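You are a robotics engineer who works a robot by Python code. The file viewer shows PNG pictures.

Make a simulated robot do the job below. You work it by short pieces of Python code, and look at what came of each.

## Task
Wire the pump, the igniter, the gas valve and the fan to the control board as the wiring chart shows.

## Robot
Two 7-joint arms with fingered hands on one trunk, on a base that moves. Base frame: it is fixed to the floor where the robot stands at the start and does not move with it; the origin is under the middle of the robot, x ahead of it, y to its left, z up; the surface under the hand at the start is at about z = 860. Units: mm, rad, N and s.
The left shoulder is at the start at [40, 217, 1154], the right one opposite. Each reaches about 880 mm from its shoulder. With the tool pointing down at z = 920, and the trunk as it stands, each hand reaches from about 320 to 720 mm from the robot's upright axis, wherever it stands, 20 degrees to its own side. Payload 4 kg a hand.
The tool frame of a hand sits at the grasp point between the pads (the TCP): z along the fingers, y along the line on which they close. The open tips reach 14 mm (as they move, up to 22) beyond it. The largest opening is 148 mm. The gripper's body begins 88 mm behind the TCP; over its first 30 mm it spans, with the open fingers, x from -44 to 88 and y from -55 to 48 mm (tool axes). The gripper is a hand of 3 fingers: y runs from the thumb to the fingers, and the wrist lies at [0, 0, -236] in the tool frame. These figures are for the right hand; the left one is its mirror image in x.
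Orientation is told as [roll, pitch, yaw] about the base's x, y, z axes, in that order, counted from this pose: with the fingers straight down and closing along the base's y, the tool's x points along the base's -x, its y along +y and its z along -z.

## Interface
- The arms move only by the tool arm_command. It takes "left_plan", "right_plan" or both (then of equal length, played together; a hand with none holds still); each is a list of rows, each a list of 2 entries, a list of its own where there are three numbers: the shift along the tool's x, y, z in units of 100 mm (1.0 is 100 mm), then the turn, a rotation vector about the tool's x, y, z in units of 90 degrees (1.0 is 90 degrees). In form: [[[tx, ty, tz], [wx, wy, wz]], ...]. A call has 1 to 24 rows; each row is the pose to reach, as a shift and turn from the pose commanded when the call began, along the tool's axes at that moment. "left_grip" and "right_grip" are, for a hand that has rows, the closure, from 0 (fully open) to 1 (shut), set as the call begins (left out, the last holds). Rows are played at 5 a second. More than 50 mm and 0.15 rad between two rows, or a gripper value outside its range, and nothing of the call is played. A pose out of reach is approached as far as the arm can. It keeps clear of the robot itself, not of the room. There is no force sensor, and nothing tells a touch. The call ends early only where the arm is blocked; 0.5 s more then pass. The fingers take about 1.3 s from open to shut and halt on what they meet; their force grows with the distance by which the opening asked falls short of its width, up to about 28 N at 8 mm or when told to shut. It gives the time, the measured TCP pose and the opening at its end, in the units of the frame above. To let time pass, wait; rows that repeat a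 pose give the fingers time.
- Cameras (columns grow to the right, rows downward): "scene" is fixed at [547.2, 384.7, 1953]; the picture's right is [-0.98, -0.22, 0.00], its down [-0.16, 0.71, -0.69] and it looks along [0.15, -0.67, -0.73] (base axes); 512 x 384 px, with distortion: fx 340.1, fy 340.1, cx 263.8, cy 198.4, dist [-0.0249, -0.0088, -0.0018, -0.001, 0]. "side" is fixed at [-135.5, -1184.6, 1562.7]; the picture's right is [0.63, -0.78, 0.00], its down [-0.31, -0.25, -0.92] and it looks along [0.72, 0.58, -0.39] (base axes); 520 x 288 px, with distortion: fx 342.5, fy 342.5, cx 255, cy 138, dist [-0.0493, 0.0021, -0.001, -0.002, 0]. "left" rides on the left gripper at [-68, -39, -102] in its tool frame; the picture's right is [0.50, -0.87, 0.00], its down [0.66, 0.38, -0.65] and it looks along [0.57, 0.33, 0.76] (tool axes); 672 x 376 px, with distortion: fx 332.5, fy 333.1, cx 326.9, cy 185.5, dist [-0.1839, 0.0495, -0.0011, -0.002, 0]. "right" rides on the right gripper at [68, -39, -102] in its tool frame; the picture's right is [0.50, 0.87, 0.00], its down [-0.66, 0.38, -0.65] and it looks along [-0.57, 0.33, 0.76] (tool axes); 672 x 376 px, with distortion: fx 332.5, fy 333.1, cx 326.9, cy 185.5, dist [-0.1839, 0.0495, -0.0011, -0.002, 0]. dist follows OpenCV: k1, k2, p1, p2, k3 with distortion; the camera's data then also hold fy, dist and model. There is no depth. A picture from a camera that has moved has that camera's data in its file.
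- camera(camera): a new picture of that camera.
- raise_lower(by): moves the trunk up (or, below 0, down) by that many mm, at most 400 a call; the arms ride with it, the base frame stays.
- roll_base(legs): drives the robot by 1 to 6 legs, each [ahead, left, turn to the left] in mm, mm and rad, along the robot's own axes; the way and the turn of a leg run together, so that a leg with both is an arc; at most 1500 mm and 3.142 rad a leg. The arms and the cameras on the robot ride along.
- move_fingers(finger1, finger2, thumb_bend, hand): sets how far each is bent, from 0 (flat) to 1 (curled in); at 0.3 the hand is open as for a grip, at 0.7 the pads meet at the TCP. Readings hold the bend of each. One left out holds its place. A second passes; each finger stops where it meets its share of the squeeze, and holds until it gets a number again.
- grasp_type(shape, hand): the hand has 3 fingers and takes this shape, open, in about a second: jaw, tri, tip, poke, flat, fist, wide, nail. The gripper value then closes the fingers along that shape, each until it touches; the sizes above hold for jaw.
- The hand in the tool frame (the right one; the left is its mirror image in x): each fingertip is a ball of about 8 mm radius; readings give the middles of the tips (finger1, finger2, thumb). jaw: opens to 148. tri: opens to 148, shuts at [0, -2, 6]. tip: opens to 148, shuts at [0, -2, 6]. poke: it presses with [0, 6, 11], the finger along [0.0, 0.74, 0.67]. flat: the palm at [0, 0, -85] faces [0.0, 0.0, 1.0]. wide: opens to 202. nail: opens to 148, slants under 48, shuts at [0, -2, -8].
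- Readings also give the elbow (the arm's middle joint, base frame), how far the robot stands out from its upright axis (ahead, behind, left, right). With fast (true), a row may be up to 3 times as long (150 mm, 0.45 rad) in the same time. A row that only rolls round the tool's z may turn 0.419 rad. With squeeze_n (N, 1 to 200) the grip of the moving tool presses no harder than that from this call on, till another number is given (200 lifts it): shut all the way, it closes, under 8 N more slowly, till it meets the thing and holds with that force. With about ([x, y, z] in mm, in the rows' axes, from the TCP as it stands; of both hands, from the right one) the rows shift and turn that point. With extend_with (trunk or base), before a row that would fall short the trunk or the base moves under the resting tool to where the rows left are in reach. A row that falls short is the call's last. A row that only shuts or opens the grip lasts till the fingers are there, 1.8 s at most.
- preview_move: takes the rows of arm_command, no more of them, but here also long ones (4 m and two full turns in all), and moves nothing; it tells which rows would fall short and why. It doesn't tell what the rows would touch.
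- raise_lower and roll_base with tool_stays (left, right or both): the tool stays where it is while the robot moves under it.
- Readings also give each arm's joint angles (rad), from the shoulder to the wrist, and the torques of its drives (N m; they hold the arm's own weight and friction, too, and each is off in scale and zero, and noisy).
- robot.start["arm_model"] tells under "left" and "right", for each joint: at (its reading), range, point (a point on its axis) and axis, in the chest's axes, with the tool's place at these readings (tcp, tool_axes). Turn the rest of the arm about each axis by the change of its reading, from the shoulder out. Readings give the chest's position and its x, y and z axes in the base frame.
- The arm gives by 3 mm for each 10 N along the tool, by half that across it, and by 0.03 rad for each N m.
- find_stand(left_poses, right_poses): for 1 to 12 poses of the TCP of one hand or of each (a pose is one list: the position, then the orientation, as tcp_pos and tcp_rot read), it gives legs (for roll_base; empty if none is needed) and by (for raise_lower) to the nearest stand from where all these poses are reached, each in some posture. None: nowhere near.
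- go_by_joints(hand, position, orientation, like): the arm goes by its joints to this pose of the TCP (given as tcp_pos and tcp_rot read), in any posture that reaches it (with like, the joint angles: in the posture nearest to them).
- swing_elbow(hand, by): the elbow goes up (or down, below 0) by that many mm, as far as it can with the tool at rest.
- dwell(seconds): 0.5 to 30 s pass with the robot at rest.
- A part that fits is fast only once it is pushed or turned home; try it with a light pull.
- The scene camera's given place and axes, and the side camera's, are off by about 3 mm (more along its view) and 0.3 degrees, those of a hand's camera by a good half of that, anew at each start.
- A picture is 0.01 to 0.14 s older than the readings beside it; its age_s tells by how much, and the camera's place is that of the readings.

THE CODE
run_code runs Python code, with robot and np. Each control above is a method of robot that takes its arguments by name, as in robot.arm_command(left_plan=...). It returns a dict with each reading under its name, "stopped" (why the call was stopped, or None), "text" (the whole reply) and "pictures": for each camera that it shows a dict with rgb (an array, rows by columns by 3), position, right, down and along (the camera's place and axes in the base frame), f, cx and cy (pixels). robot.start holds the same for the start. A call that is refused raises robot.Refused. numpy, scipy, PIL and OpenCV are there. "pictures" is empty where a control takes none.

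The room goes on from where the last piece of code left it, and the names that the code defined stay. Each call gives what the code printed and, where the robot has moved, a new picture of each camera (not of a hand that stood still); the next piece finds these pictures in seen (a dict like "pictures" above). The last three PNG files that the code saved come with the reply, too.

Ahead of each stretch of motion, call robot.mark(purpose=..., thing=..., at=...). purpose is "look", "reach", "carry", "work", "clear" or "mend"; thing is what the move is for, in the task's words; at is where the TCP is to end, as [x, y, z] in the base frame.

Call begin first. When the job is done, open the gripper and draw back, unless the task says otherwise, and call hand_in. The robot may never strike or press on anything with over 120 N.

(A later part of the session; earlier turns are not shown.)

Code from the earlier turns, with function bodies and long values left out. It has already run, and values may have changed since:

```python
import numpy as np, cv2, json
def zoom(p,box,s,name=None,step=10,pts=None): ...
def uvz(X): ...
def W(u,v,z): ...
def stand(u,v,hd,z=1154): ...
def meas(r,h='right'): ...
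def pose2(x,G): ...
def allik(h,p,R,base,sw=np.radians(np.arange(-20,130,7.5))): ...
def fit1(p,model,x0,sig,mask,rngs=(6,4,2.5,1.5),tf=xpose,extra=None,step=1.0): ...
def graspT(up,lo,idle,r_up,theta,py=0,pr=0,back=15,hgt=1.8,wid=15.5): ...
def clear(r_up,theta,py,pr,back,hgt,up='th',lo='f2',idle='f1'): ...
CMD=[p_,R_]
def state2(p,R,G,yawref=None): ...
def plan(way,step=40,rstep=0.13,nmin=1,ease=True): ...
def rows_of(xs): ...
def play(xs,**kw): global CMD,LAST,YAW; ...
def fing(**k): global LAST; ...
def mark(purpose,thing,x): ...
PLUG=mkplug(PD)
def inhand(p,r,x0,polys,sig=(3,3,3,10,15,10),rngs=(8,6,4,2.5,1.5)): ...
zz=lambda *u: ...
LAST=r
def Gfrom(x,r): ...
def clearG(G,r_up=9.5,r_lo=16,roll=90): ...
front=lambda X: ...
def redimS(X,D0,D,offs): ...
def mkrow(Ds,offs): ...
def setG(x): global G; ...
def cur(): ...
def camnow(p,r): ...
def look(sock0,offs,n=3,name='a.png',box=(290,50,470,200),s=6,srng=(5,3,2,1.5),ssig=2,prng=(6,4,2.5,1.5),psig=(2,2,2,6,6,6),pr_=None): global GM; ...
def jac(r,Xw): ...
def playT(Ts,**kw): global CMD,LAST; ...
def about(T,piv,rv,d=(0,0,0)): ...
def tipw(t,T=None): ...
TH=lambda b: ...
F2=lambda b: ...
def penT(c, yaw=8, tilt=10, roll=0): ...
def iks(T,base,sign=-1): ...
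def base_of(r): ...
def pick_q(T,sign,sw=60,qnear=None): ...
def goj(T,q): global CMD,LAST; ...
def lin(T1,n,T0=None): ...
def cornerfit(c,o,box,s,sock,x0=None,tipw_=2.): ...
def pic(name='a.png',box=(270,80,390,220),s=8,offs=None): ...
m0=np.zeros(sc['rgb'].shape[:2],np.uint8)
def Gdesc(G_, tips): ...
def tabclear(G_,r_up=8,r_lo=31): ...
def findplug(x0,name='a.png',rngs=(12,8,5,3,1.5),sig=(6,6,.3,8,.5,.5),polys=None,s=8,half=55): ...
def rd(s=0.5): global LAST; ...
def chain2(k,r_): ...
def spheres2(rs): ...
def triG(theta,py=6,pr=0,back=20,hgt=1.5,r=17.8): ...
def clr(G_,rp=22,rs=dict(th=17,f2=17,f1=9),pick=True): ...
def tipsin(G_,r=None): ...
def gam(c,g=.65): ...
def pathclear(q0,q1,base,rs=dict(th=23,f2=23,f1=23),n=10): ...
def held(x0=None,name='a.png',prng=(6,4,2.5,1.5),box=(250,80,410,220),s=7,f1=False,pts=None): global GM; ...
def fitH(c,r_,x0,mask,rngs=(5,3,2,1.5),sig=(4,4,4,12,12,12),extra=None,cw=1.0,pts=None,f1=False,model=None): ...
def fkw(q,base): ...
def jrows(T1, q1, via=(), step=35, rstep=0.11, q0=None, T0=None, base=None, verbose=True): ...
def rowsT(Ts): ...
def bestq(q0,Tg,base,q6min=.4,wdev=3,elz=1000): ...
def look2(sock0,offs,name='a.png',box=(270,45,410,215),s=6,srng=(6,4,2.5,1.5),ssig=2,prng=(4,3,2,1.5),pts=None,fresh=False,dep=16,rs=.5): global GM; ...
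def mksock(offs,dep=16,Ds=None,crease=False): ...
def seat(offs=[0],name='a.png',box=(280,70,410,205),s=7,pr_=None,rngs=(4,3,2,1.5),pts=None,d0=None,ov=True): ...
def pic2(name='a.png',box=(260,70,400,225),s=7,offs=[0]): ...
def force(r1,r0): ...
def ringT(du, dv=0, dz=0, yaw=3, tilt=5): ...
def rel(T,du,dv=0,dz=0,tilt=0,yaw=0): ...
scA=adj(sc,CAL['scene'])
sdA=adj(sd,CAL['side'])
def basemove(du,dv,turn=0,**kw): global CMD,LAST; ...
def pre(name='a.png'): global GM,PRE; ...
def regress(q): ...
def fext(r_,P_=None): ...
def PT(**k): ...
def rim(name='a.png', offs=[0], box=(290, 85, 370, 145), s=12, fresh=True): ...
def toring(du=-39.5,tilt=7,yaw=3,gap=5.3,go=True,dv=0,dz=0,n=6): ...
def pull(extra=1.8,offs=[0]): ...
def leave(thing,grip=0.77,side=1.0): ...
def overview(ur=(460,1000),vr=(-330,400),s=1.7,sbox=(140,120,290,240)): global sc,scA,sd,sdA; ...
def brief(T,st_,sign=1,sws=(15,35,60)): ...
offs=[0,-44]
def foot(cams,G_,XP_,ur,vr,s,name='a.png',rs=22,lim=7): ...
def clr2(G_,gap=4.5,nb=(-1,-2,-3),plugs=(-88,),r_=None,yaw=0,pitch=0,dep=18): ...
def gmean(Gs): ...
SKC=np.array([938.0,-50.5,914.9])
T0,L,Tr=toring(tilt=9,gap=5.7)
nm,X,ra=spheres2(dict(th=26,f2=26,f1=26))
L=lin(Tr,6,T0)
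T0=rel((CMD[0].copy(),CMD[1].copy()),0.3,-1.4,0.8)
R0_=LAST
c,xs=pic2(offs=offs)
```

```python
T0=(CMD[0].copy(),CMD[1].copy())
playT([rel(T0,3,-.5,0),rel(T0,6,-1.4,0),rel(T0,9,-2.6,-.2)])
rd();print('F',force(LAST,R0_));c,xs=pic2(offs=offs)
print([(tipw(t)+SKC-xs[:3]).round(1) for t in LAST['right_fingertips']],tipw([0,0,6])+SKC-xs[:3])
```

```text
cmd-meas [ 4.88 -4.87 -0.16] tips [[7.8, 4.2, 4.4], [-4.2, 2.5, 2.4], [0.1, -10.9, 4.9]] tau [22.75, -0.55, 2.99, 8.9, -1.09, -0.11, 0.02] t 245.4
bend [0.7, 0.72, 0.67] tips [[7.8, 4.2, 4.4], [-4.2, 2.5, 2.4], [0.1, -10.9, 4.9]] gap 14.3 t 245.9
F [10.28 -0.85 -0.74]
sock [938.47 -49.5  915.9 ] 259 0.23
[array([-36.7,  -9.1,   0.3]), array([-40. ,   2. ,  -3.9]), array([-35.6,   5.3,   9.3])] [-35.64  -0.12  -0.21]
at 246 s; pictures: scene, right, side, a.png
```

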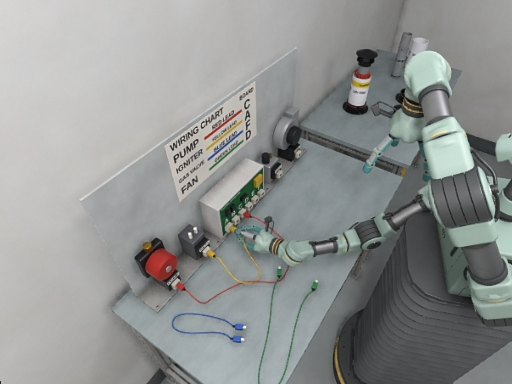

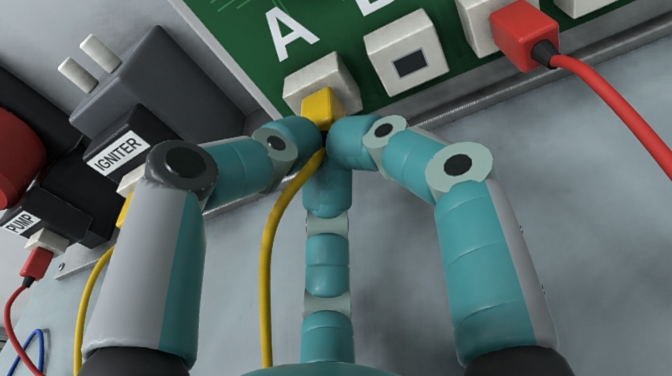

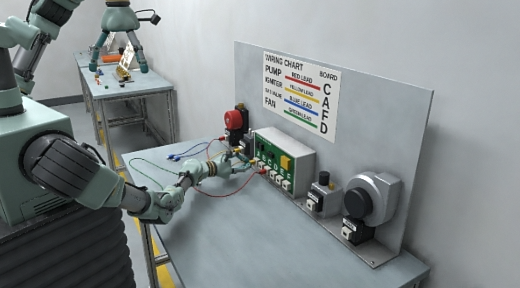

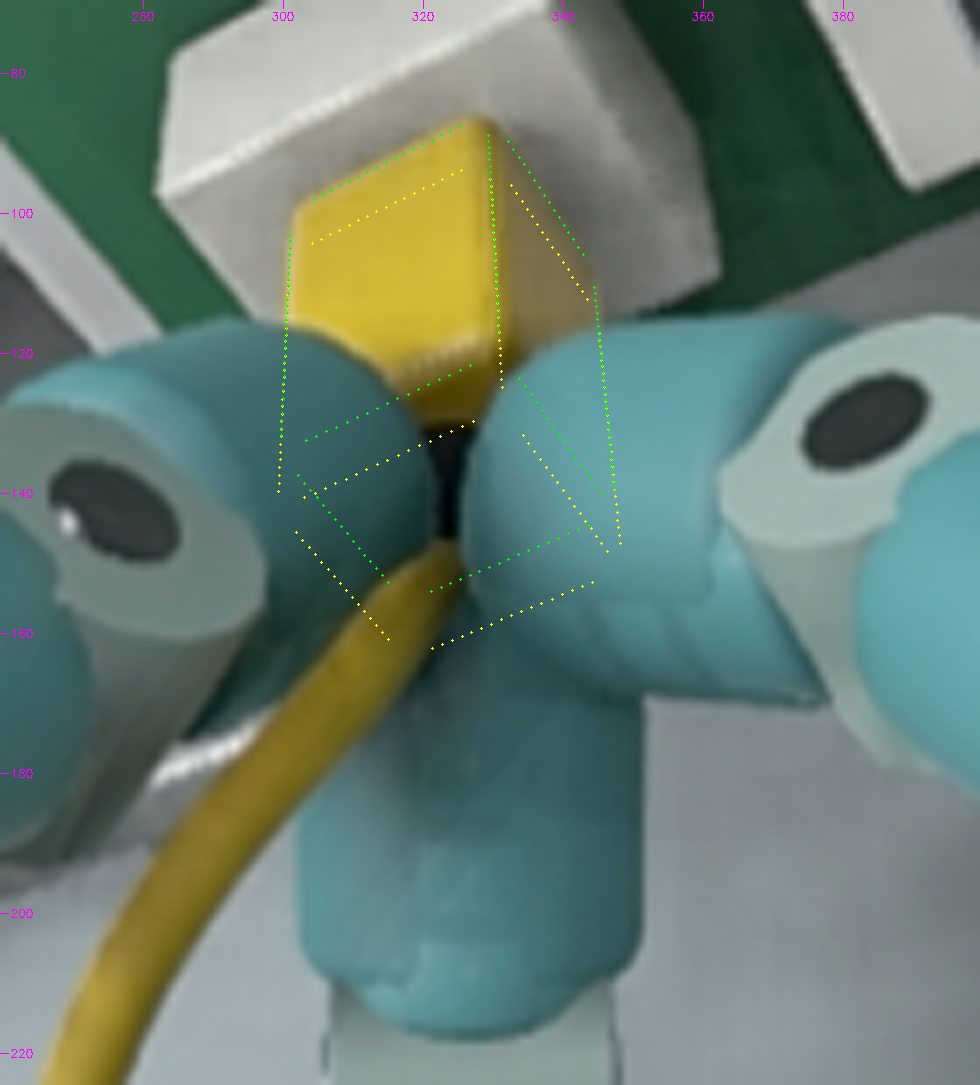

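```python
T0=(CMD[0].copy(),CMD[1].copy())
playT([rel(T0,1.7,-.3,-.2),rel(T0,3.4,-.6,-.5)])
rd();print('F',force(LAST,R0_));c,xs=pic2(offs=offs)
print([(tipw(t)+SKC-xs[:3]).round(1) for t in LAST['right_fingertips']],tipw([0,0,6])+SKC-xs[:3])
```

```text
cmd-meas [ 8.49 -4.64  0.64] tips [[7.8, 4.2, 4.4], [-4.2, 2.5, 2.4], [0.1, -10.9, 4.9]] tau [24.88, 1.82, 2.97, 8.08, -1.24, -0.18, 0.04] t 246.6
bend [0.7, 0.72, 0.67] tips [[7.8, 4.2, 4.4], [-4.2, 2.5, 2.4], [0.1, -10.9, 4.9]] gap 14.3 t 247.1
F [16.69 -0.24 -2.  ]
sock [937.97 -51.03 915.19] 259 0.22
[array([-36.2,  -8.2,  -0.5]), array([-39.5,   2.9,  -4.7]), array([-35.2,   6.1,   8.6])] [-35.2    0.74  -0.99]
at 247 s; pictures: scene, side, a.png
```

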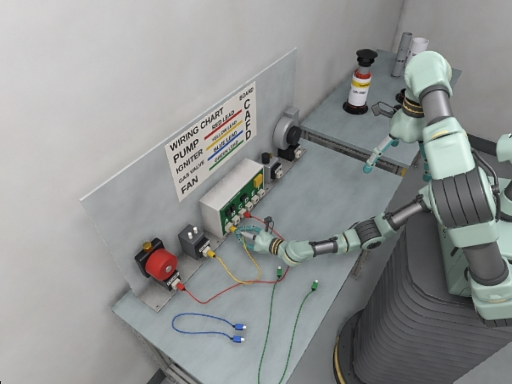

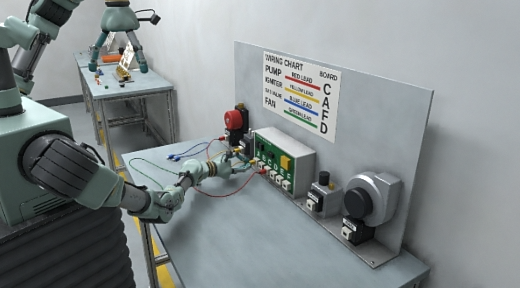

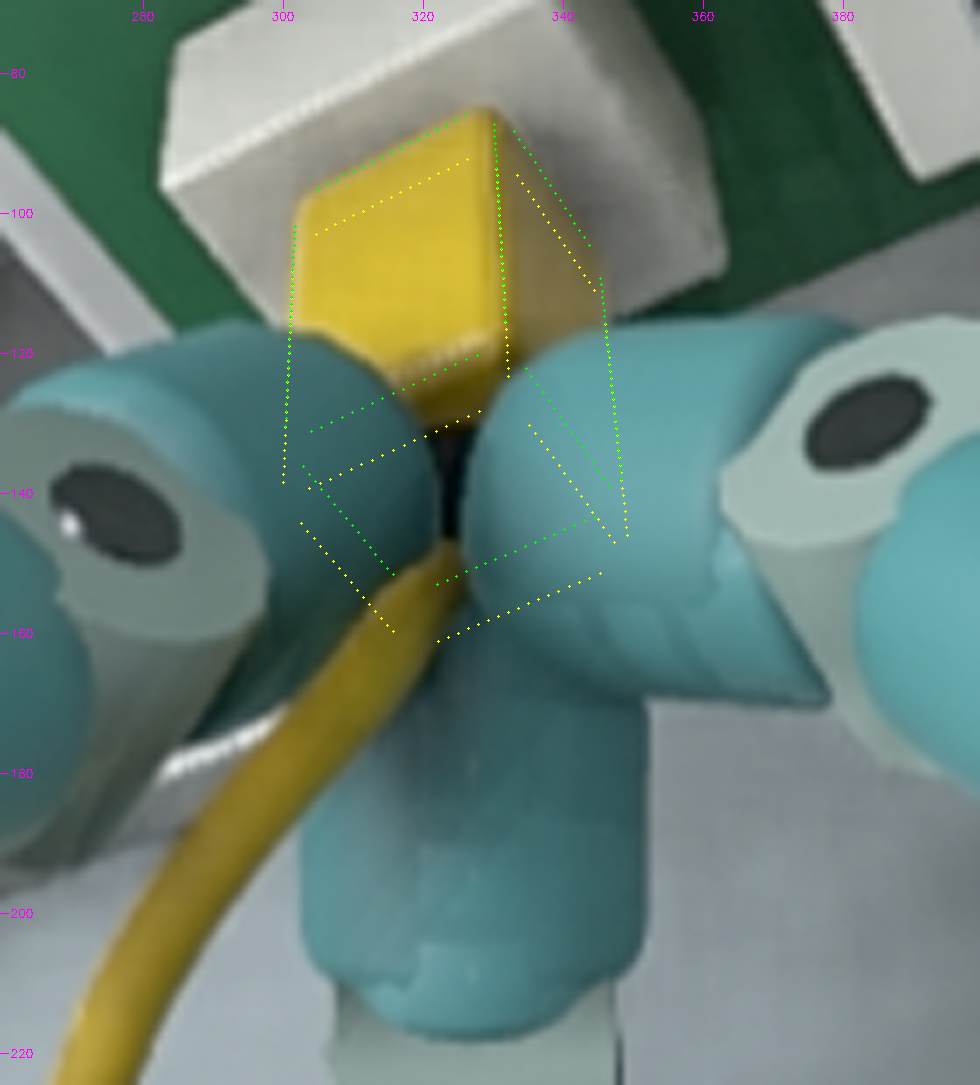

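```python
CMD[0]=CMD[0]+W(-.75,3.3,.8)
robot.mark(purpose='work',thing='light pull on the yellow plug in socket A',at=meas(LAST)[0].round(1).tolist())
c,xs=pull(offs=offs)
```

```text
cmd-meas [-1.02  0.6   1.2 ] tips [[7.8, 4.2, 4.4], [-3.3, 2.0, 2.3], [0.2, -12.0, 5.0]] tau [18.96, -4.04, 1.62, 8.47, -0.86, 0.1, 0.02] t 247.8
F [-0.69 -1.47 -1.32] [[7.8, 4.2, 4.4], [-3.3, 2.0, 2.3], [0.2, -12.0, 5.0]]
sock [938.48 -50.01 915.13] 261 0.22
at 248 s; pictures: scene, side, a.png
```

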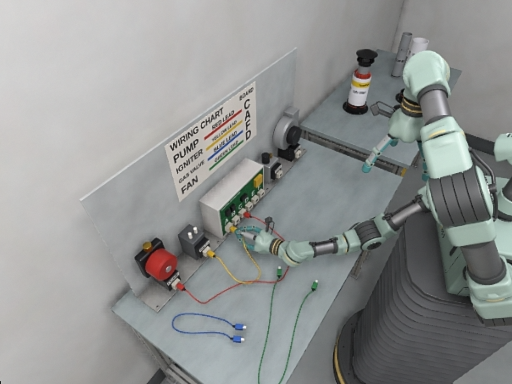

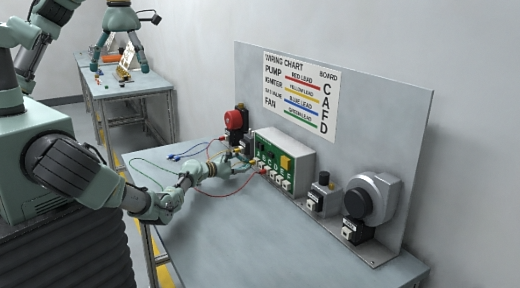

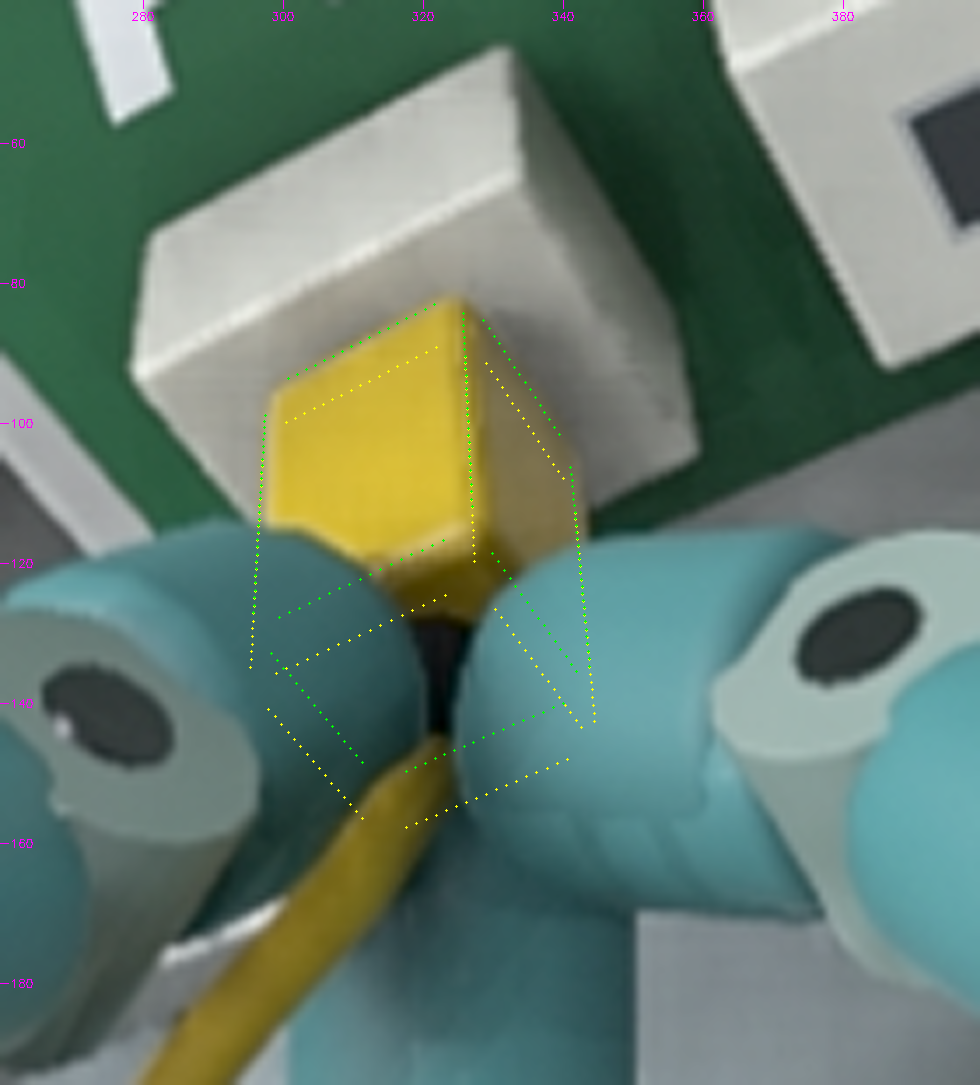

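```python
leave('yellow plug in socket A',side=0.9)
overview(ur=(460,1000),vr=(-330,420),s=1.7)
```

```text
cmd-meas [-0.45  3.16  1.01] tips [[22.0, 13.0, 6.3], [-21.2, 13.2, 5.9], [0.0, -26.4, 6.2]] tau [16.53, -6.02, 0.77, 8.62, -0.78, -0.5, 0.01] t 249.6
[0.51, -0.154, -0.353, 1.515, 2.005, 1.169, -0.065] [ 439.47 -299.27  934.8 ]
at 250 s; pictures: scene, right, side, a.png, b.png
```

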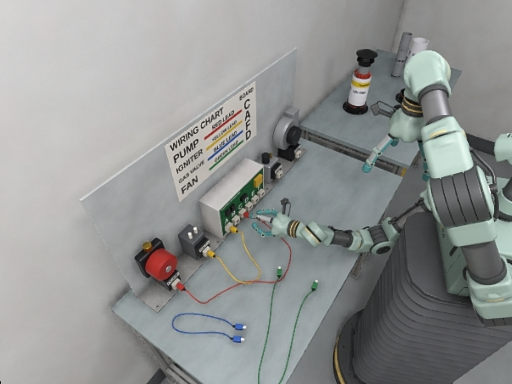

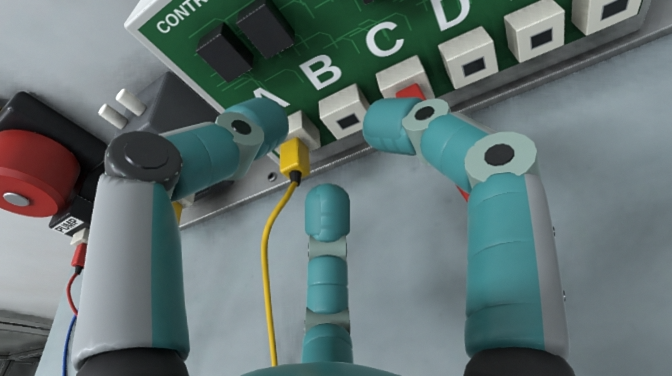

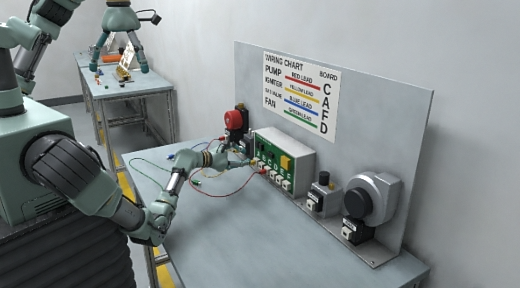

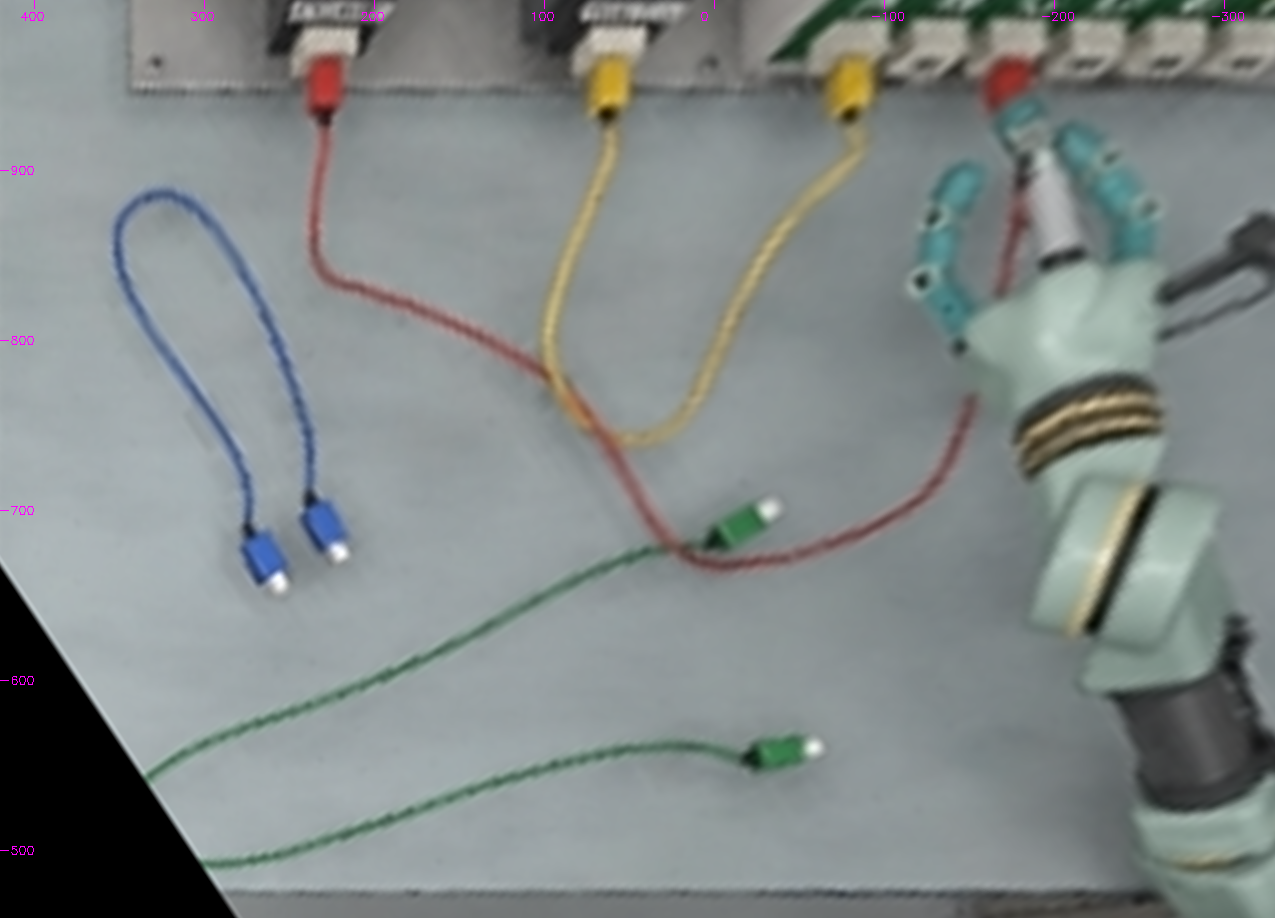

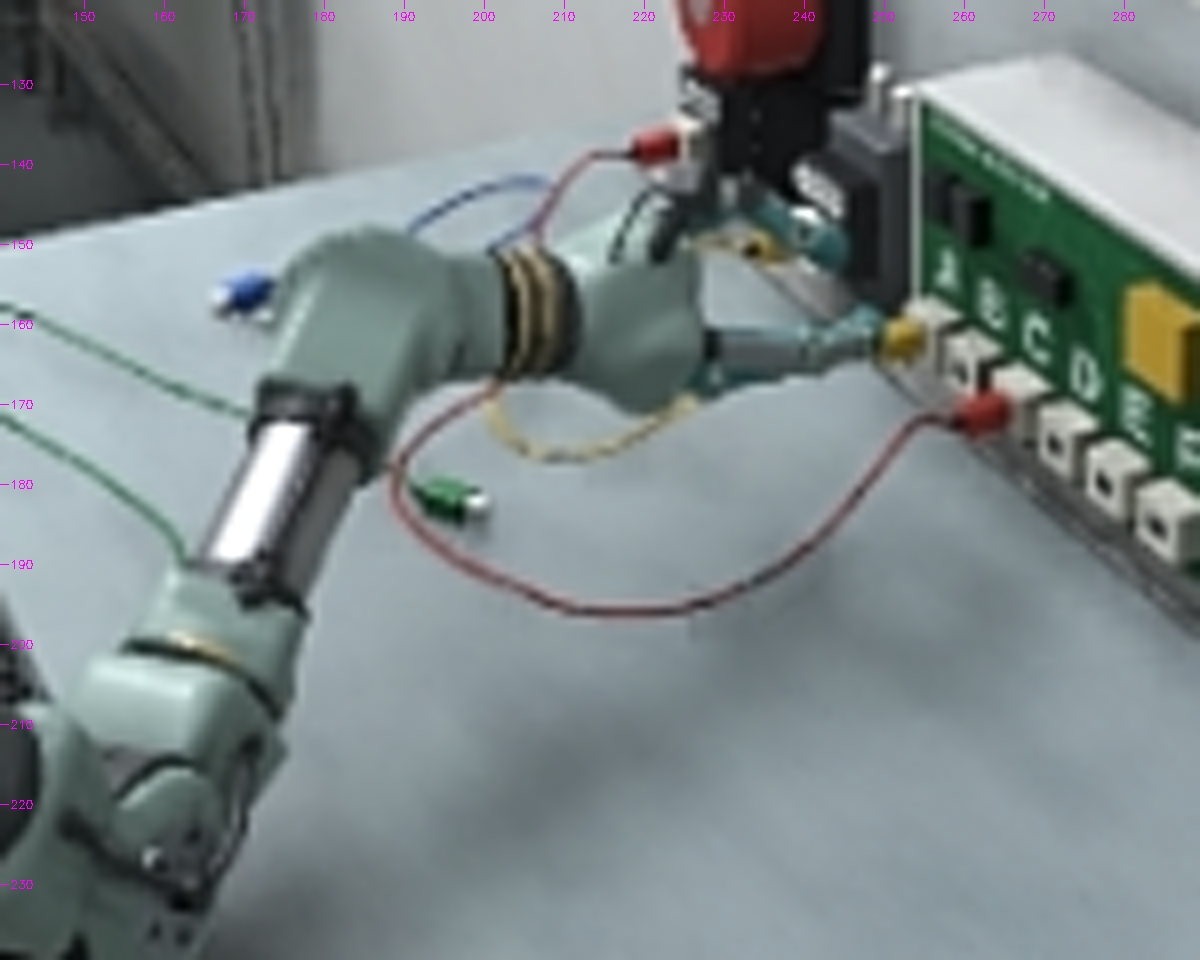

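```python
B1,i=fit1(scA,PLUG,[677,225,867.9,206,0,0],[4,4,.1,8,.1,.1],m0,(3,2,1.5,1),step=1.5);print(B1,i)
B2,i=fit1(scA,PLUG,[659,260,867.9,206,0,0],[4,4,.1,8,.1,.1],m0,(3,2,1.5,1),step=1.5);print(B2,i)
B1[3]-=360;B2[3]-=360
print(LAST['chest position'],robot.start.keys())
import time
t0=time.time()
for th_ in (55,47):
  Gt=triG(th_,7,0,17,1.2);T=pose2(B1,Gt);print('theta',th_,'wrist',uvz(T[0]-236*T[1][:,2]).round())
  for hd in (21,50):
    for v_ in (250,400,550):
      for z_ in (1234,1330,1420):
        st_=stand(160,v_,hd,z_);sol=allik('right',T[0],T[1],st_,np.radians([0,30,60,90,120]))
        if sol: print(hd,v_,z_,' | '.join('%d:%.1f,%.1f,%.1f z%d m%.1f'%(a+.1,q[4],q[5],q[6],el[2],mg) for a,q,mg,el in sol if abs(q[2])<2.3),'q4 %.1f'%sol[0][1][3])
print(time.time()-t0)
zoom(scA,(120,220,230,320),10,'a.png');zoom(sdA,(205,90,275,160),14,'b.png');
```

```text
7.6 ,   7.07],
       [-11.15,   7.6 ,   7.07],
       [ -9.65,   7.6 ,   7.07],
       [ -8.15,   7.6 ,   7.07],
       [ -6.65,   7.6 ,   7.07],
       [ -5.15,   7.6 ,   7.07],
       [ -3.65,   7.6 ,   7.07],
       [-25.34,  -5.47,   6.8 ],
       [-25.34,  -3.97,   6.8 ],
       [-25.34,  -2.47,   6.8 ],
       [-25.34,  -0.97,   6.8 ],
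       [-25.34,   0.53,   6.8 ],
       [-25.34,   2.03,   6.8 ],
       [-25.34,   3.53,   6.8 ],
       [-25.34,   5.03,   6.8 ],
       [ -0.01,  -5.47,  -6.77],
       [ -0.01,  -3.97,  -6.77],
       [-25.28,  -6.87,  -5.65],
       [-25.28,  -6.87,  -4.15],
       [-25.28,  -6.87,  -2.65],
       [-25.28,  -6.87,  -1.15],
       [-25.28,  -6.87,   0.35],
       [-25.28,  -6.87,   1.85],
       [-25.28,  -6.87,   3.35],
       [-25.28,  -6.87,   4.85],
       [ -0.04,   6.8 ,   0.35],
       [ -0.04,   6.8 ,   1.85],
       [ -0.04,   6.8 ,   3.35],
       [ -0.04,   6.8 ,   4.85],
       [  1.  ,  -3.73,   5.65],
       [  2.5 ,  -3.73,   5.65],
       [  4.  ,  -3.73,   5.65],
       [  5.5 ,  -3.73,   5.65],
       [  7.  ,  -3.73,   5.65],
       [  8.5 ,  -3.73,   5.65],
       [  1.  ,   3.73,   5.65],
       [  2.5 ,   3.73,   5.65],
       [  4.  ,   3.73,   5.65],
       [  5.5 ,   3.73,   5.65],
       [  7.  ,   3.73,   5.65],
       [  8.5 ,   3.73,   5.65],
       [ 10.04,  -1.23,  -5.65],
       [ 10.04,   0.27,  -5.65],
       [ 10.04,   1.77,  -5.65],
       [ 10.04,  -2.73,   5.65],
       [ 10.04,  -1.23,   5.65],
       [ 10.04,   0.27,   5.65],
       [ 10.04,   1.77,   5.65],
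       [ 10.04,  -3.73,  -0.15],
       [ 10.04,  -3.73,   1.35],
       [ 10.04,  -3.73,   2.85],
       [ 10.04,  -3.73,   4.35],
       [ 10.04,   3.73,  -4.65],
       [ 10.04,   3.73,  -3.15],
       [ 10.04,   3.73,  -1.65],
       [ 10.04,   3.73,  -0.15],
       [ 10.04,   3.73,   1.35],
       [ 10.04,   3.73,   2.85],
       [ 10.04,   3.73,   4.35]]), 'e': array([[233.03, 341.78],
       [233.5 , 341.89],
       [233.97, 341.94],
       [234.43, 342.  ],
       [234.9 , 342.04],
       [235.37, 342.12],
       [235.83, 342.25],
       [236.3 , 342.33],
       [236.77, 342.38],
       [237.23, 342.43],
       [237.7 , 342.47],
       [238.17, 342.54],
       [238.64, 342.57],
       [239.11, 342.61],
       [233.45, 335.39],
       [233.94, 335.17],
       [234.41, 335.25],
       [234.87, 335.33],
       [235.34, 335.37],
       [235.81, 335.4 ],
       [236.29, 335.43],
       [236.76, 335.45],
       [237.23, 335.48],
       [237.69, 335.62],
       [238.17, 335.58],
       [238.64, 335.59],
       [239.11, 335.61],
       [239.59, 335.57],
       [232.61, 339.51],
       [232.71, 339.04],
       [232.72, 338.56],
       [232.88, 338.1 ],
       [233.  , 337.63],
       [232.79, 337.11],
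       [232.58, 336.6 ],
       [232.67, 336.13],
       [240.49, 341.81],
       [240.54, 341.33],
       [232.8 , 341.28],
       [232.56, 341.14],
       [232.39, 340.99],
       [232.27, 340.83],
       [232.12, 340.67],
       [231.96, 340.52],
       [231.84, 340.36],
       [231.74, 340.19],
       [240.58, 337.11],
       [240.64, 336.91],
       [240.63, 336.73],
       [240.63, 336.55],
       [240.52, 340.09],
       [241.  , 340.14],
       [241.48, 340.11],
       [241.95, 340.15],
       [242.43, 340.17],
       [242.9 , 340.21],
       [240.88, 337.4 ],
       [241.34, 337.49],
       [241.82, 337.5 ],
       [242.29, 337.58],
       [242.75, 337.67],
       [243.22, 337.78],
       [243.4 , 340.57],
       [243.59, 340.12],
       [243.62, 339.64],
       [243.61, 339.76],
       [243.62, 339.28],
       [243.71, 338.81],
       [243.54, 338.3 ],
       [244.06, 340.68],
       [244.  , 340.51],
       [243.98, 340.33],
       [243.96, 340.15],
       [243.76, 338.94],
       [243.6 , 338.78],
       [243.55, 338.61],
       [243.49, 338.43],
       [243.42, 338.26],
       [243.36, 338.08],
       [243.24, 337.91]]), 'nrm': array([[-0.09,  1.  ],
       [-0.09,  1.  ],
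       [-0.09,  1.  ],
       [-0.09,  1.  ],
       [-0.09,  1.  ],
       [-0.09,  1.  ],
       [-0.09,  1.  ],
       [-0.09,  1.  ],
       [-0.09,  1.  ],
       [-0.09,  1.  ],
       [-0.09,  1.  ],
       [-0.09,  1.  ],
       [-0.09,  1.  ],
       [-0.09,  1.  ],
       [-0.09,  1.  ],
       [-0.09,  1.  ],
       [-0.09,  1.  ],
       [-0.09,  1.  ],
       [-0.09,  1.  ],
       [-0.09,  1.  ],
       [-0.09,  1.  ],
       [-0.09,  1.  ],
       [-0.09,  1.  ],
       [-0.09,  1.  ],
       [-0.09,  1.  ],
       [-0.09,  1.  ],
       [-0.09,  1.  ],
       [-0.09,  1.  ],
       [ 0.99,  0.15],
       [ 0.99,  0.15],
       [ 0.99,  0.15],
       [ 0.99,  0.15],
       [ 0.99,  0.15],
       [ 0.99,  0.15],
       [ 0.99,  0.15],
       [ 0.99,  0.15],
       [ 0.99,  0.14],
       [ 0.99,  0.14],
       [ 0.98, -0.19],
       [ 0.98, -0.19],
       [ 0.98, -0.19],
       [ 0.98, -0.19],
       [ 0.98, -0.19],
       [ 0.98, -0.19],
       [ 0.98, -0.19],
       [ 0.98, -0.19],
       [ 0.99, -0.13],
       [ 0.99, -0.13],
       [ 0.99, -0.13],
       [ 0.99, -0.13],
       [-0.09,  1.  ],
       [-0.09,  1.  ],
       [-0.09,  1.  ],
       [-0.09,  1.  ],
       [-0.09,  1.  ],
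       [-0.09,  1.  ],
       [-0.09,  1.  ],
       [-0.09,  1.  ],
       [-0.09,  1.  ],
       [-0.09,  1.  ],
       [-0.09,  1.  ],
       [-0.09,  1.  ],
       [ 0.99,  0.13],
       [ 0.99,  0.13],
       [ 0.99,  0.13],
       [ 0.99,  0.13],
       [ 0.99,  0.13],
       [ 0.99,  0.13],
       [ 0.99,  0.13],
       [ 0.99, -0.12],
       [ 0.99, -0.12],
       [ 0.99, -0.12],
       [ 0.99, -0.12],
       [ 0.99, -0.12],
       [ 0.99, -0.12],
       [ 0.99, -0.12],
       [ 0.99, -0.12],
       [ 0.99, -0.12],
       [ 0.99, -0.12],
       [ 0.99, -0.12]])}
[60.2, -288.6, 1233.8] dict_keys(['stopped', 'text', 'time_s', 'left_tcp_pos', 'left_tcp_rot', 'left_opening', 'left_shape', 'left_bend', 'left_fingertips', 'left_joint angles', 'left_joint torques', 'left_elbow', 'right_tcp_pos', 'right_tcp_rot', 'right_opening', 'right_shape', 'right_bend', 'right_fingertips', 'right_joint angles', 'right_joint torques', 'right_elbow', 'trunk travel left (down, up)', 'robot x, y, heading', 'stands out', 'chest position', 'chest axes', 'pictures', 'arm_model'])
theta 55 wrist [ 875.  299. 1015.]
21 550 1234 120:-2.6,2.8,-0.5 z1125 m0.0 q4 0.4
50 250 1234 120:-1.7,2.3,0.7 z1167 m0.6 q4 1.0
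50 250 1330 90:2.8,-2.6,-0.7 z1150 m0.1 | 90:-2.6,2.6,0.3 z1150 m0.2 | 120:-1.8,2.3,0.5 z1179 m0.6 q4 0.6
50 400 1234 120:-1.9,2.3,0.5 z1176 m0.5 q4 1.2
50 400 1330 90:2.7,-2.8,-0.7 z1149 m0.1 | 90:-2.9,2.8,0.1 z1149 m0.0 | 120:2.8,-2.3,-1.1 z1193 m0.1 | 120:-2.0,2.3,0.4 z1193 m0.6 q4 0.9
50 550 1234 120:2.8,-2.5,-1.1 z1169 m0.1 | 120:-2.3,2.5,0.1 z1169 m0.4 q4 1.1
50 550 1330 90:2.4,-2.8,-1.1 z1150 m0.1 | 120:2.6,-2.3,-1.4 z1183 m0.3 | 120:-2.3,2.3,0.0 z1183 m0.5 q4 0.7
theta 47 wrist [ 854.  291. 1041.]
21 400 1234 120:-1.9,2.4,0.4 z1168 m0.5 q4 0.8
21 550 1234 120:2.8,-2.4,-1.2 z1169 m0.1 | 120:-2.1,2.4,0.1 z1169 m0.5 q4 0.8
50 250 1234 90:-2.3,2.5,0.8 z1120 m0.3 | 120:-1.6,2.0,0.9 z1195 m0.5 q4 1.2
50 250 1330 90:2.6,-2.4,-0.7 z1163 m0.3 | 90:-2.3,2.4,0.7 z1163 m0.5 | 120:2.8,-2.0,-1.0 z1215 m0.1 | 120:-1.6,2.0,0.8 z1215 m0.7 q4 1.0
50 400 1234 90:-2.7,2.8,0.3 z1118 m0.1 | 120:2.7,-2.1,-1.0 z1200 m0.1 | 120:-1.8,2.1,0.8 z1200 m0.6 q4 1.4
50 400 1330 90:2.5,-2.5,-0.8 z1161 m0.4 | 90:-2.6,2.5,0.4 z1161 m0.3 | 120:2.6,-2.0,-1.1 z1222 m0.3 | 120:-1.9,2.0,0.7 z1222 m0.9 q4 1.1
50 400 1420 0:1.0,-2.8,-1.2 z1148 m0.0 | 0:1.6,2.8,-0.6 z1148 m0.0 | 30:1.6,-2.8,-1.0 z1155 m0.0 | 30:2.2,2.8,-0.4 z1155 m0.0 | 60:1.9,-2.6,-1.1 z1175 m0.3 | 90:2.2,-2.2,-1.2 z1203 m0.6 | 90:-2.6,2.2,0.3 z1203 m0.3 | 120:2.5,-2.0,-1.4 z1231 m0.4 | 120:-1.9,2.0,0.5 z1231 m0.9 q4 0.6
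50 550 1234 120:2.6,-2.2,-1.2 z1195 m0.3 | 120:-2.1,2.2,0.4 z1195 m0.5 q4 1.3
50 550 1330 90:2.3,-2.6,-1.1 z1163 m0.3 | 120:2.4,-2.1,-1.4 z1215 m0.4 | 120:-2.1,2.1,0.3 z1215 m0.7 q4 1.0
0.26012325286865234
at 250 s; pictures: a.png, b.png
```

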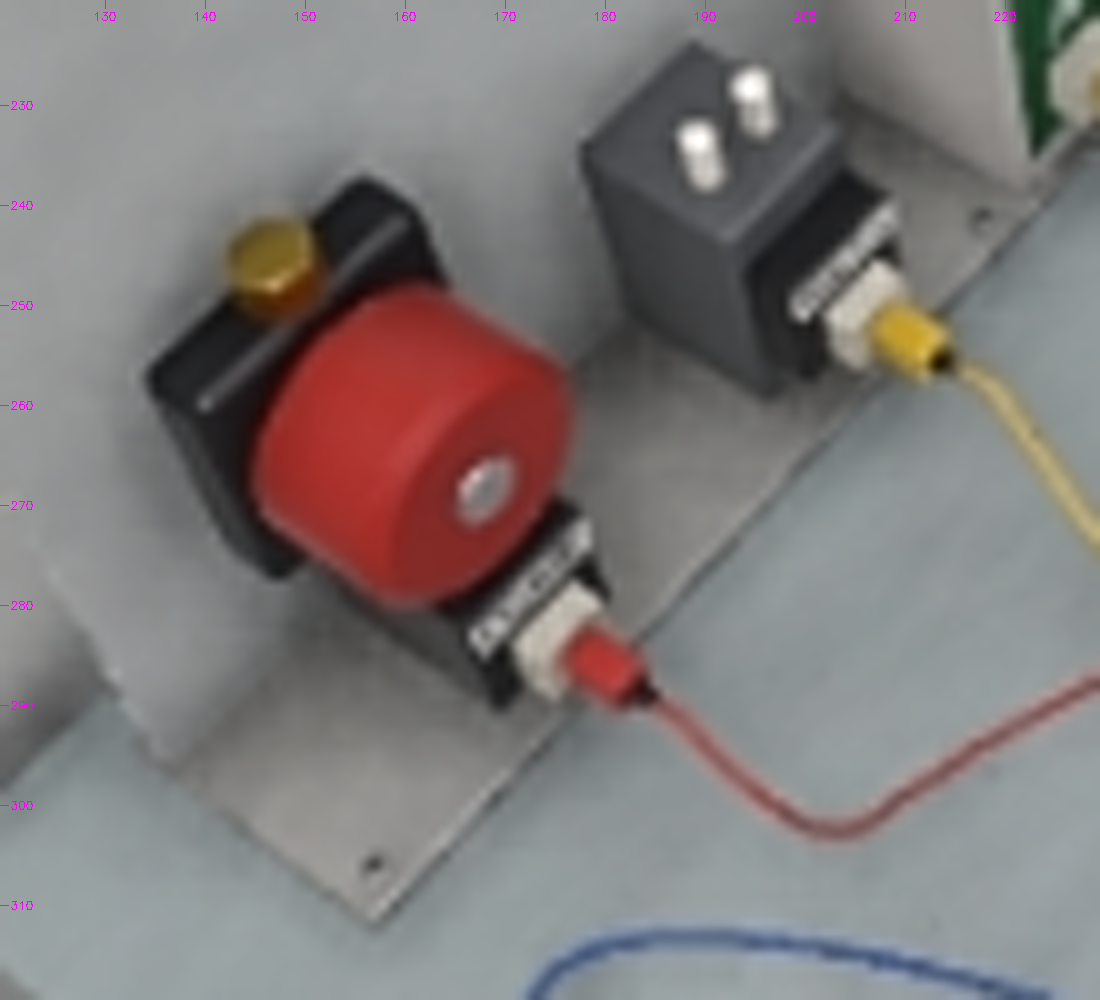

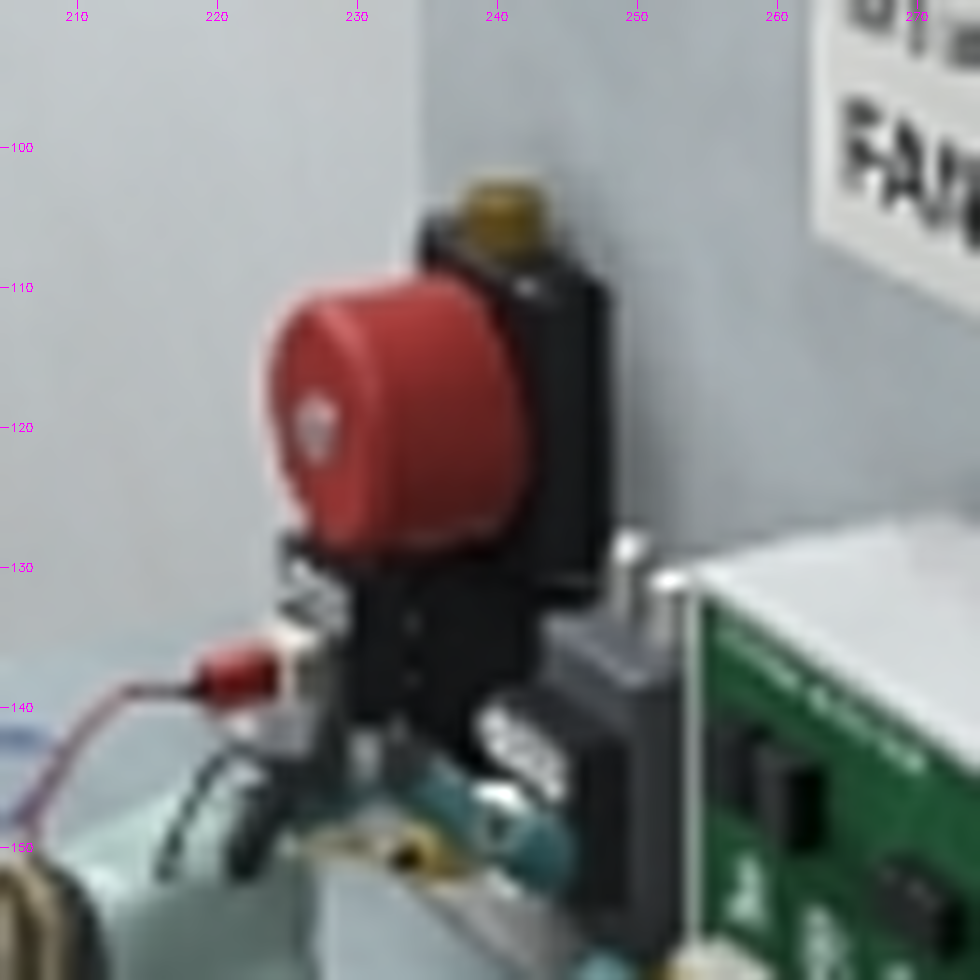

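```python
print(B1,B2,LAST['trunk travel left (down, up)'],LAST['left_tcp_pos'],LAST['left_elbow'],LAST['stands out'])
Gt=triG(47,7,0,17,1.2);T=pose2(B1,Gt)
for u_,v_,hd in [(150,330,50),(150,420,50),(150,400,70),(150,500,70),(200,560,50),(280,670,50),(280,670,30),(380,740,30),(450,760,20)]:
    for z_ in (1350,1420,1480):
        st_=stand(u_,v_,hd,z_);sol=allik('right',T[0],T[1],st_,np.radians([-20,15,45,75,105]))
        sol=[s for s in sol if abs(s[1][2])<2.3 and s[1][5]<0]
        if sol: print(u_,v_,hd,z_,' | '.join('%d:%.1f,%.1f,%.1f m%.1f'%(a+.1,q[4],q[5],q[6],mg) for a,q,mg,el in sol),'q4 %.1f'%sol[0][1][3])
```

```text
[ 678.55  225.42  867.9  -153.1    -0.     -0.  ] [ 660.59  260.63  867.9  -152.04   -0.     -0.  ] [-405.0, 101.0] [365.4, -338.0, 1387.3] [303.2, -76.2, 1536.9] [729.0, 276.0, 281.0, 280.0]
150 330 50 1350 75:2.5,-2.7,-0.6 m0.2 | 105:2.6,-2.2,-1.0 m0.3 q4 0.9
150 330 50 1420 -19:0.5,-2.5,-1.4 m0.3 | 15:1.2,-2.6,-1.2 m0.3 | 45:1.7,-2.5,-1.1 m0.4 | 75:2.1,-2.3,-1.2 m0.5 | 105:2.4,-2.1,-1.3 m0.4 q4 0.4
150 420 50 1350 75:2.4,-2.8,-0.7 m0.1 | 105:2.5,-2.2,-1.1 m0.4 q4 1.0
150 420 50 1420 -19:0.3,-2.5,-1.6 m0.4 | 15:1.1,-2.6,-1.3 m0.2 | 45:1.6,-2.5,-1.2 m0.3 | 75:2.0,-2.3,-1.3 m0.5 | 105:2.3,-2.1,-1.4 m0.5 q4 0.5
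150 400 70 1350 105:2.4,-2.2,-1.1 m0.5 q4 1.1
150 400 70 1420 -19:0.3,-2.6,-1.7 m0.3 | 45:1.7,-2.8,-1.1 m0.1 | 75:2.0,-2.4,-1.2 m0.4 | 105:2.2,-2.1,-1.3 m0.6 q4 0.7
150 500 70 1350 -19:0.3,-2.8,-1.9 m0.1 | 75:2.2,-2.8,-1.0 m0.1 | 105:2.3,-2.3,-1.3 m0.4 q4 0.9
150 500 70 1420 -19:-0.1,-2.2,-2.0 m0.6 | 15:0.7,-2.4,-1.8 m0.5 | 45:1.2,-2.4,-1.7 m0.5 | 45:1.2,-2.4,-1.7 m0.0 | 75:1.7,-2.2,-1.6 m0.6 | 105:2.1,-2.1,-1.7 m0.8 q4 0.4
200 560 50 1350 105:2.3,-2.2,-1.2 m0.6 q4 1.1
200 560 50 1420 -19:0.0,-2.4,-2.0 m0.4 | 15:0.9,-2.7,-1.5 m0.1 | 45:1.5,-2.7,-1.3 m0.2 | 75:1.8,-2.4,-1.4 m0.4 | 105:2.1,-2.1,-1.5 m0.8 q4 0.8
280 670 50 1350 -19:-0.1,-2.5,-2.5 m0.4 | 105:2.1,-2.2,-1.4 m0.3 q4 1.2
280 670 50 1420 -19:-0.2,-2.2,-2.5 m0.5 | 15:0.6,-2.6,-2.0 m0.3 | 45:1.2,-2.6,-1.6 m0.2 | 45:1.2,-2.6,-1.6 m0.0 | 75:1.6,-2.4,-1.5 m0.5 | 105:1.9,-2.1,-1.6 m0.6 q4 0.9
280 670 50 1480 -19:-0.4,-1.9,-2.3 m0.7 | 15:0.3,-2.0,-2.2 m0.8 | 45:0.8,-2.0,-2.1 m0.9 | 75:1.3,-1.9,-2.0 m0.9 | 105:1.7,-1.8,-2.0 m1.0 q4 0.4
280 670 30 1350 -19:0.1,-2.7,-2.2 m0.2 | 105:2.2,-2.3,-1.3 m0.6 q4 1.2
280 670 30 1420 -19:-0.1,-2.3,-2.2 m0.5 | 15:0.8,-2.7,-1.7 m0.2 | 45:1.4,-2.7,-1.4 m0.2 | 75:1.7,-2.4,-1.4 m0.4 | 105:2.0,-2.1,-1.5 m0.8 q4 0.8
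380 740 30 1350 -19:-0.2,-2.4,-2.7 m0.3 | 105:2.0,-2.3,-1.3 m0.5 q4 1.4
380 740 30 1420 -19:-0.3,-2.1,-2.6 m0.4 | 15:0.6,-2.6,-2.0 m0.3 | 45:1.3,-2.8,-1.5 m0.1 | 75:1.6,-2.5,-1.5 m0.4 | 105:1.8,-2.1,-1.5 m0.8 q4 1.1
380 740 30 1480 -19:-0.4,-1.9,-2.5 m0.5 | 15:0.3,-2.2,-2.2 m0.7 | 45:0.9,-2.2,-1.9 m0.6 | 75:1.3,-2.1,-1.8 m0.8 | 105:1.7,-1.9,-1.8 m1.0 q4 0.8
450 760 20 1350 -19:-0.3,-2.3,-2.8 m0.2 | 105:2.0,-2.3,-1.3 m0.6 q4 1.5
450 760 20 1420 -19:-0.3,-2.1,-2.7 m0.3 | 15:0.6,-2.6,-2.1 m0.2 | 75:1.6,-2.6,-1.4 m0.3 | 105:1.8,-2.1,-1.5 m0.8 q4 1.3
450 760 20 1480 -19:-0.4,-1.9,-2.7 m0.3 | 15:0.3,-2.2,-2.2 m0.6 | 45:0.9,-2.3,-1.9 m0.5 | 75:1.3,-2.2,-1.7 m0.7 | 105:1.6,-1.9,-1.7 m1.0 q4 1.0
at 250 s; pictures: none, as the robot has not moved
```

```python
SF=np.array([938.2,-270.6,914.9]);SKC=SF.copy()
G47=triG(47,7,0,17,1.2);G50=triG(50,7,0,17.5,1.2)
def both(T,st_,sws=(0,20,45,70)):
    sol=[s for s in allik('right',T[0],T[1],st_,np.radians(sws)) if abs(s[1][2])<2.2]
    return '\n        '.join(' | '.join('%d:%.1f,%.1f,%.1f z%d'%(a+.1,q[4],q[5],q[6],el[2]) for a,q,mg,el in sol if np.sign(q[5])==sg) for sg in (-1,1))+(' q4=%.1f'%sol[0][1][3] if sol else '')
for hd in (21,50):
  for d_ in (-200,-100,0,100,200):
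    st_=stand(155,SF[1]+d_,hd,1330)
    print(hd,d_,'\n  ins  ',both(pose2(np.r_[SF+[-5,0,0],0,90,0],G50),st_),'\n  ring ',both(ringT(-32,tilt=9),st_))
```

```text
21 -200 
  ins   
         
  ring  
        
21 -100 
  ins   0:2.1,-0.5,0.8 z1042 | 20:2.5,-0.4,0.6 z1046 | 70:-2.1,-0.5,-0.3 z1084
        0:-1.3,0.5,-2.6 z1042 | 20:-0.8,0.4,-2.8 z1046 | 70:0.8,0.5,2.6 z1084 q4=0.7 
  ring  0:-1.4,-0.6,-1.8 z1036 | 20:-1.1,-0.8,-1.7 z1041 | 45:-0.7,-1.0,-1.6 z1059 | 70:-0.4,-1.2,-1.3 z1087
        0:1.4,0.6,1.0 z1036 | 20:1.6,0.8,1.0 z1041 | 45:1.9,1.0,1.0 z1059 | 70:2.1,1.2,1.1 z1087 q4=0.8
21 0 
  ins   0:1.9,-0.8,1.1 z1026 | 20:2.2,-0.6,0.9 z1031 | 70:-2.5,-0.5,-0.0 z1077
        0:-1.6,0.8,-2.5 z1026 | 20:-1.2,0.6,-2.5 z1031 | 45:-0.4,0.4,-2.8 z1049 | 70:0.5,0.5,2.9 z1077 q4=0.8 
  ring  0:-1.2,-0.4,-2.2 z1001 | 20:-1.0,-0.7,-2.0 z1008 | 45:-0.7,-0.9,-1.7 z1033 | 70:-0.4,-1.2,-1.4 z1072
        0:1.7,0.4,0.7 z1001 | 20:1.8,0.7,0.8 z1008 | 45:1.9,0.9,0.9 z1033 | 70:2.1,1.2,1.1 z1072 q4=1.1
21 100 
  ins   0:1.9,-1.0,1.2 z1031 | 20:2.2,-0.8,1.1 z1035 | 45:2.7,-0.7,0.8 z1052 | 70:-2.9,-0.6,0.4 z1079
        0:-1.8,1.0,-2.5 z1031 | 20:-1.3,0.8,-2.5 z1035 | 45:-0.7,0.7,-2.7 z1052 q4=0.8 
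  ring  0:-0.7,-0.2,-2.8 z987 | 20:-0.9,-0.4,-2.2 z995 | 45:-0.8,-0.7,-1.8 z1022 | 70:-0.6,-1.0,-1.5 z1066
        0:2.3,0.2,0.2 z987 | 20:2.0,0.4,0.7 z995 | 45:2.0,0.7,0.9 z1022 | 70:2.0,1.0,1.1 z1066 q4=1.3
21 200 
  ins   0:2.0,-1.2,1.1 z1063 | 20:2.3,-1.1,1.0 z1066 | 45:2.8,-1.0,0.9 z1076
        0:-1.8,1.2,-2.7 z1063 | 20:-1.4,1.1,-2.7 z1066 | 45:-0.9,1.0,-2.8 z1076 | 70:-0.4,0.9,-2.9 z1091 q4=0.5 
  ring  0:0.7,-0.2,2.0 z985 | 20:-0.5,-0.2,-2.8 z992 | 45:-0.9,-0.5,-2.0 z1020 | 70:-0.8,-0.7,-1.5 z1065
        0:-2.6,0.2,-1.2 z985 | 20:2.5,0.2,0.2 z992 | 45:2.0,0.5,1.0 z1020 | 70:2.0,0.7,1.2 z1065 q4=1.3
50 -200 
  ins   0:1.7,-0.4,1.2 z994 | 20:2.1,-0.2,0.9 z1000 | 45:-1.8,-0.2,-1.1 z1025 | 70:-1.3,-0.5,-1.1 z1064
        0:-1.7,0.4,-2.1 z994 | 20:-1.1,0.2,-2.3 z1000 | 45:1.2,0.2,2.0 z1025 | 70:1.6,0.5,1.8 z1064 q4=1.2 
  ring  0:-1.2,-0.8,-2.0 z1002 | 20:-0.9,-1.0,-1.8 z1009 | 45:-0.5,-1.3,-1.6 z1034 | 70:-0.2,-1.6,-1.3 z1073
        0:1.5,0.8,0.8 z1002 | 20:1.7,1.0,0.8 z1009 | 45:1.9,1.3,0.8 z1034 | 70:2.1,1.6,0.9 z1073 q4=1.1
50 -100 
  ins   0:1.7,-0.7,1.3 z984 | 20:1.9,-0.4,1.2 z991 | 70:-1.8,-0.4,-0.8 z1059
        0:-1.8,0.7,-2.2 z984 | 20:-1.5,0.4,-2.1 z991 | 45:-0.2,0.2,-3.0 z1017 | 70:1.2,0.4,2.1 z1059 q4=1.3 
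  ring  0:-1.1,-0.6,-2.2 z978 | 20:-0.9,-0.9,-2.0 z985 | 45:-0.6,-1.2,-1.7 z1015 | 70:-0.3,-1.5,-1.4 z1061
        0:1.8,0.6,0.6 z978 | 20:1.8,0.9,0.7 z985 | 45:1.9,1.2,0.8 z1015 | 70:2.0,1.5,0.9 z1061 q4=1.4
50 0 
  ins   0:1.8,-1.0,1.4 z984 | 20:2.0,-0.7,1.3 z991 | 45:2.5,-0.4,0.9 z1017 | 70:-2.6,-0.4,-0.0 z1059
        0:-1.9,1.0,-2.3 z984 | 20:-1.5,0.7,-2.2 z991 | 45:-0.9,0.4,-2.5 z1017 | 70:0.3,0.4,2.9 z1059 q4=1.3 
  ring  0:-0.8,-0.4,-2.7 z969 | 20:-0.8,-0.6,-2.2 z977 | 45:-0.7,-1.0,-1.8 z1007 | 70:-0.5,-1.3,-1.5 z1055
        0:2.2,0.4,0.3 z969 | 20:2.0,0.6,0.6 z977 | 45:1.9,1.0,0.8 z1007 | 70:1.9,1.3,0.9 z1055 q4=1.5
50 100 
  ins   0:1.9,-1.3,1.4 z995 | 20:2.1,-1.0,1.3 z1001 | 45:2.5,-0.7,1.0 z1026
        0:-2.0,1.3,-2.4 z995 | 20:-1.6,1.0,-2.4 z1001 | 45:-1.0,0.7,-2.5 z1026 | 70:-0.3,0.6,-2.9 z1064 q4=1.1 
  ring  0:0.3,-0.3,2.4 z967 | 20:-0.6,-0.3,-2.7 z975 | 45:-0.8,-0.6,-2.0 z1005 | 70:-0.7,-1.0,-1.6 z1053
        20:2.4,0.3,0.3 z975 | 45:2.0,0.6,0.8 z1005 | 70:1.9,1.0,1.0 z1053 q4=1.6
50 200 
  ins   0:2.0,-1.5,1.4 z1024 | 20:2.2,-1.3,1.3 z1029 | 45:2.6,-1.1,1.1 z1047
        0:-2.0,1.5,-2.6 z1024 | 20:-1.6,1.3,-2.6 z1029 | 45:-1.1,1.1,-2.6 z1047 | 70:-0.6,0.9,-2.8 z1076 q4=0.9 
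  ring  0:1.2,-0.5,1.7 z969 | 20:0.8,-0.2,2.2 z977 | 45:-0.8,-0.3,-2.2 z1007 | 70:-0.9,-0.6,-1.6 z1055
        0:-2.2,0.5,-1.7 z969 | 20:-2.5,0.2,-1.1 z977 | 45:2.2,0.3,0.8 z1007 | 70:1.9,0.6,1.2 z1055 q4=1.5
at 250 s; pictures: none, as the robot has not moved
```

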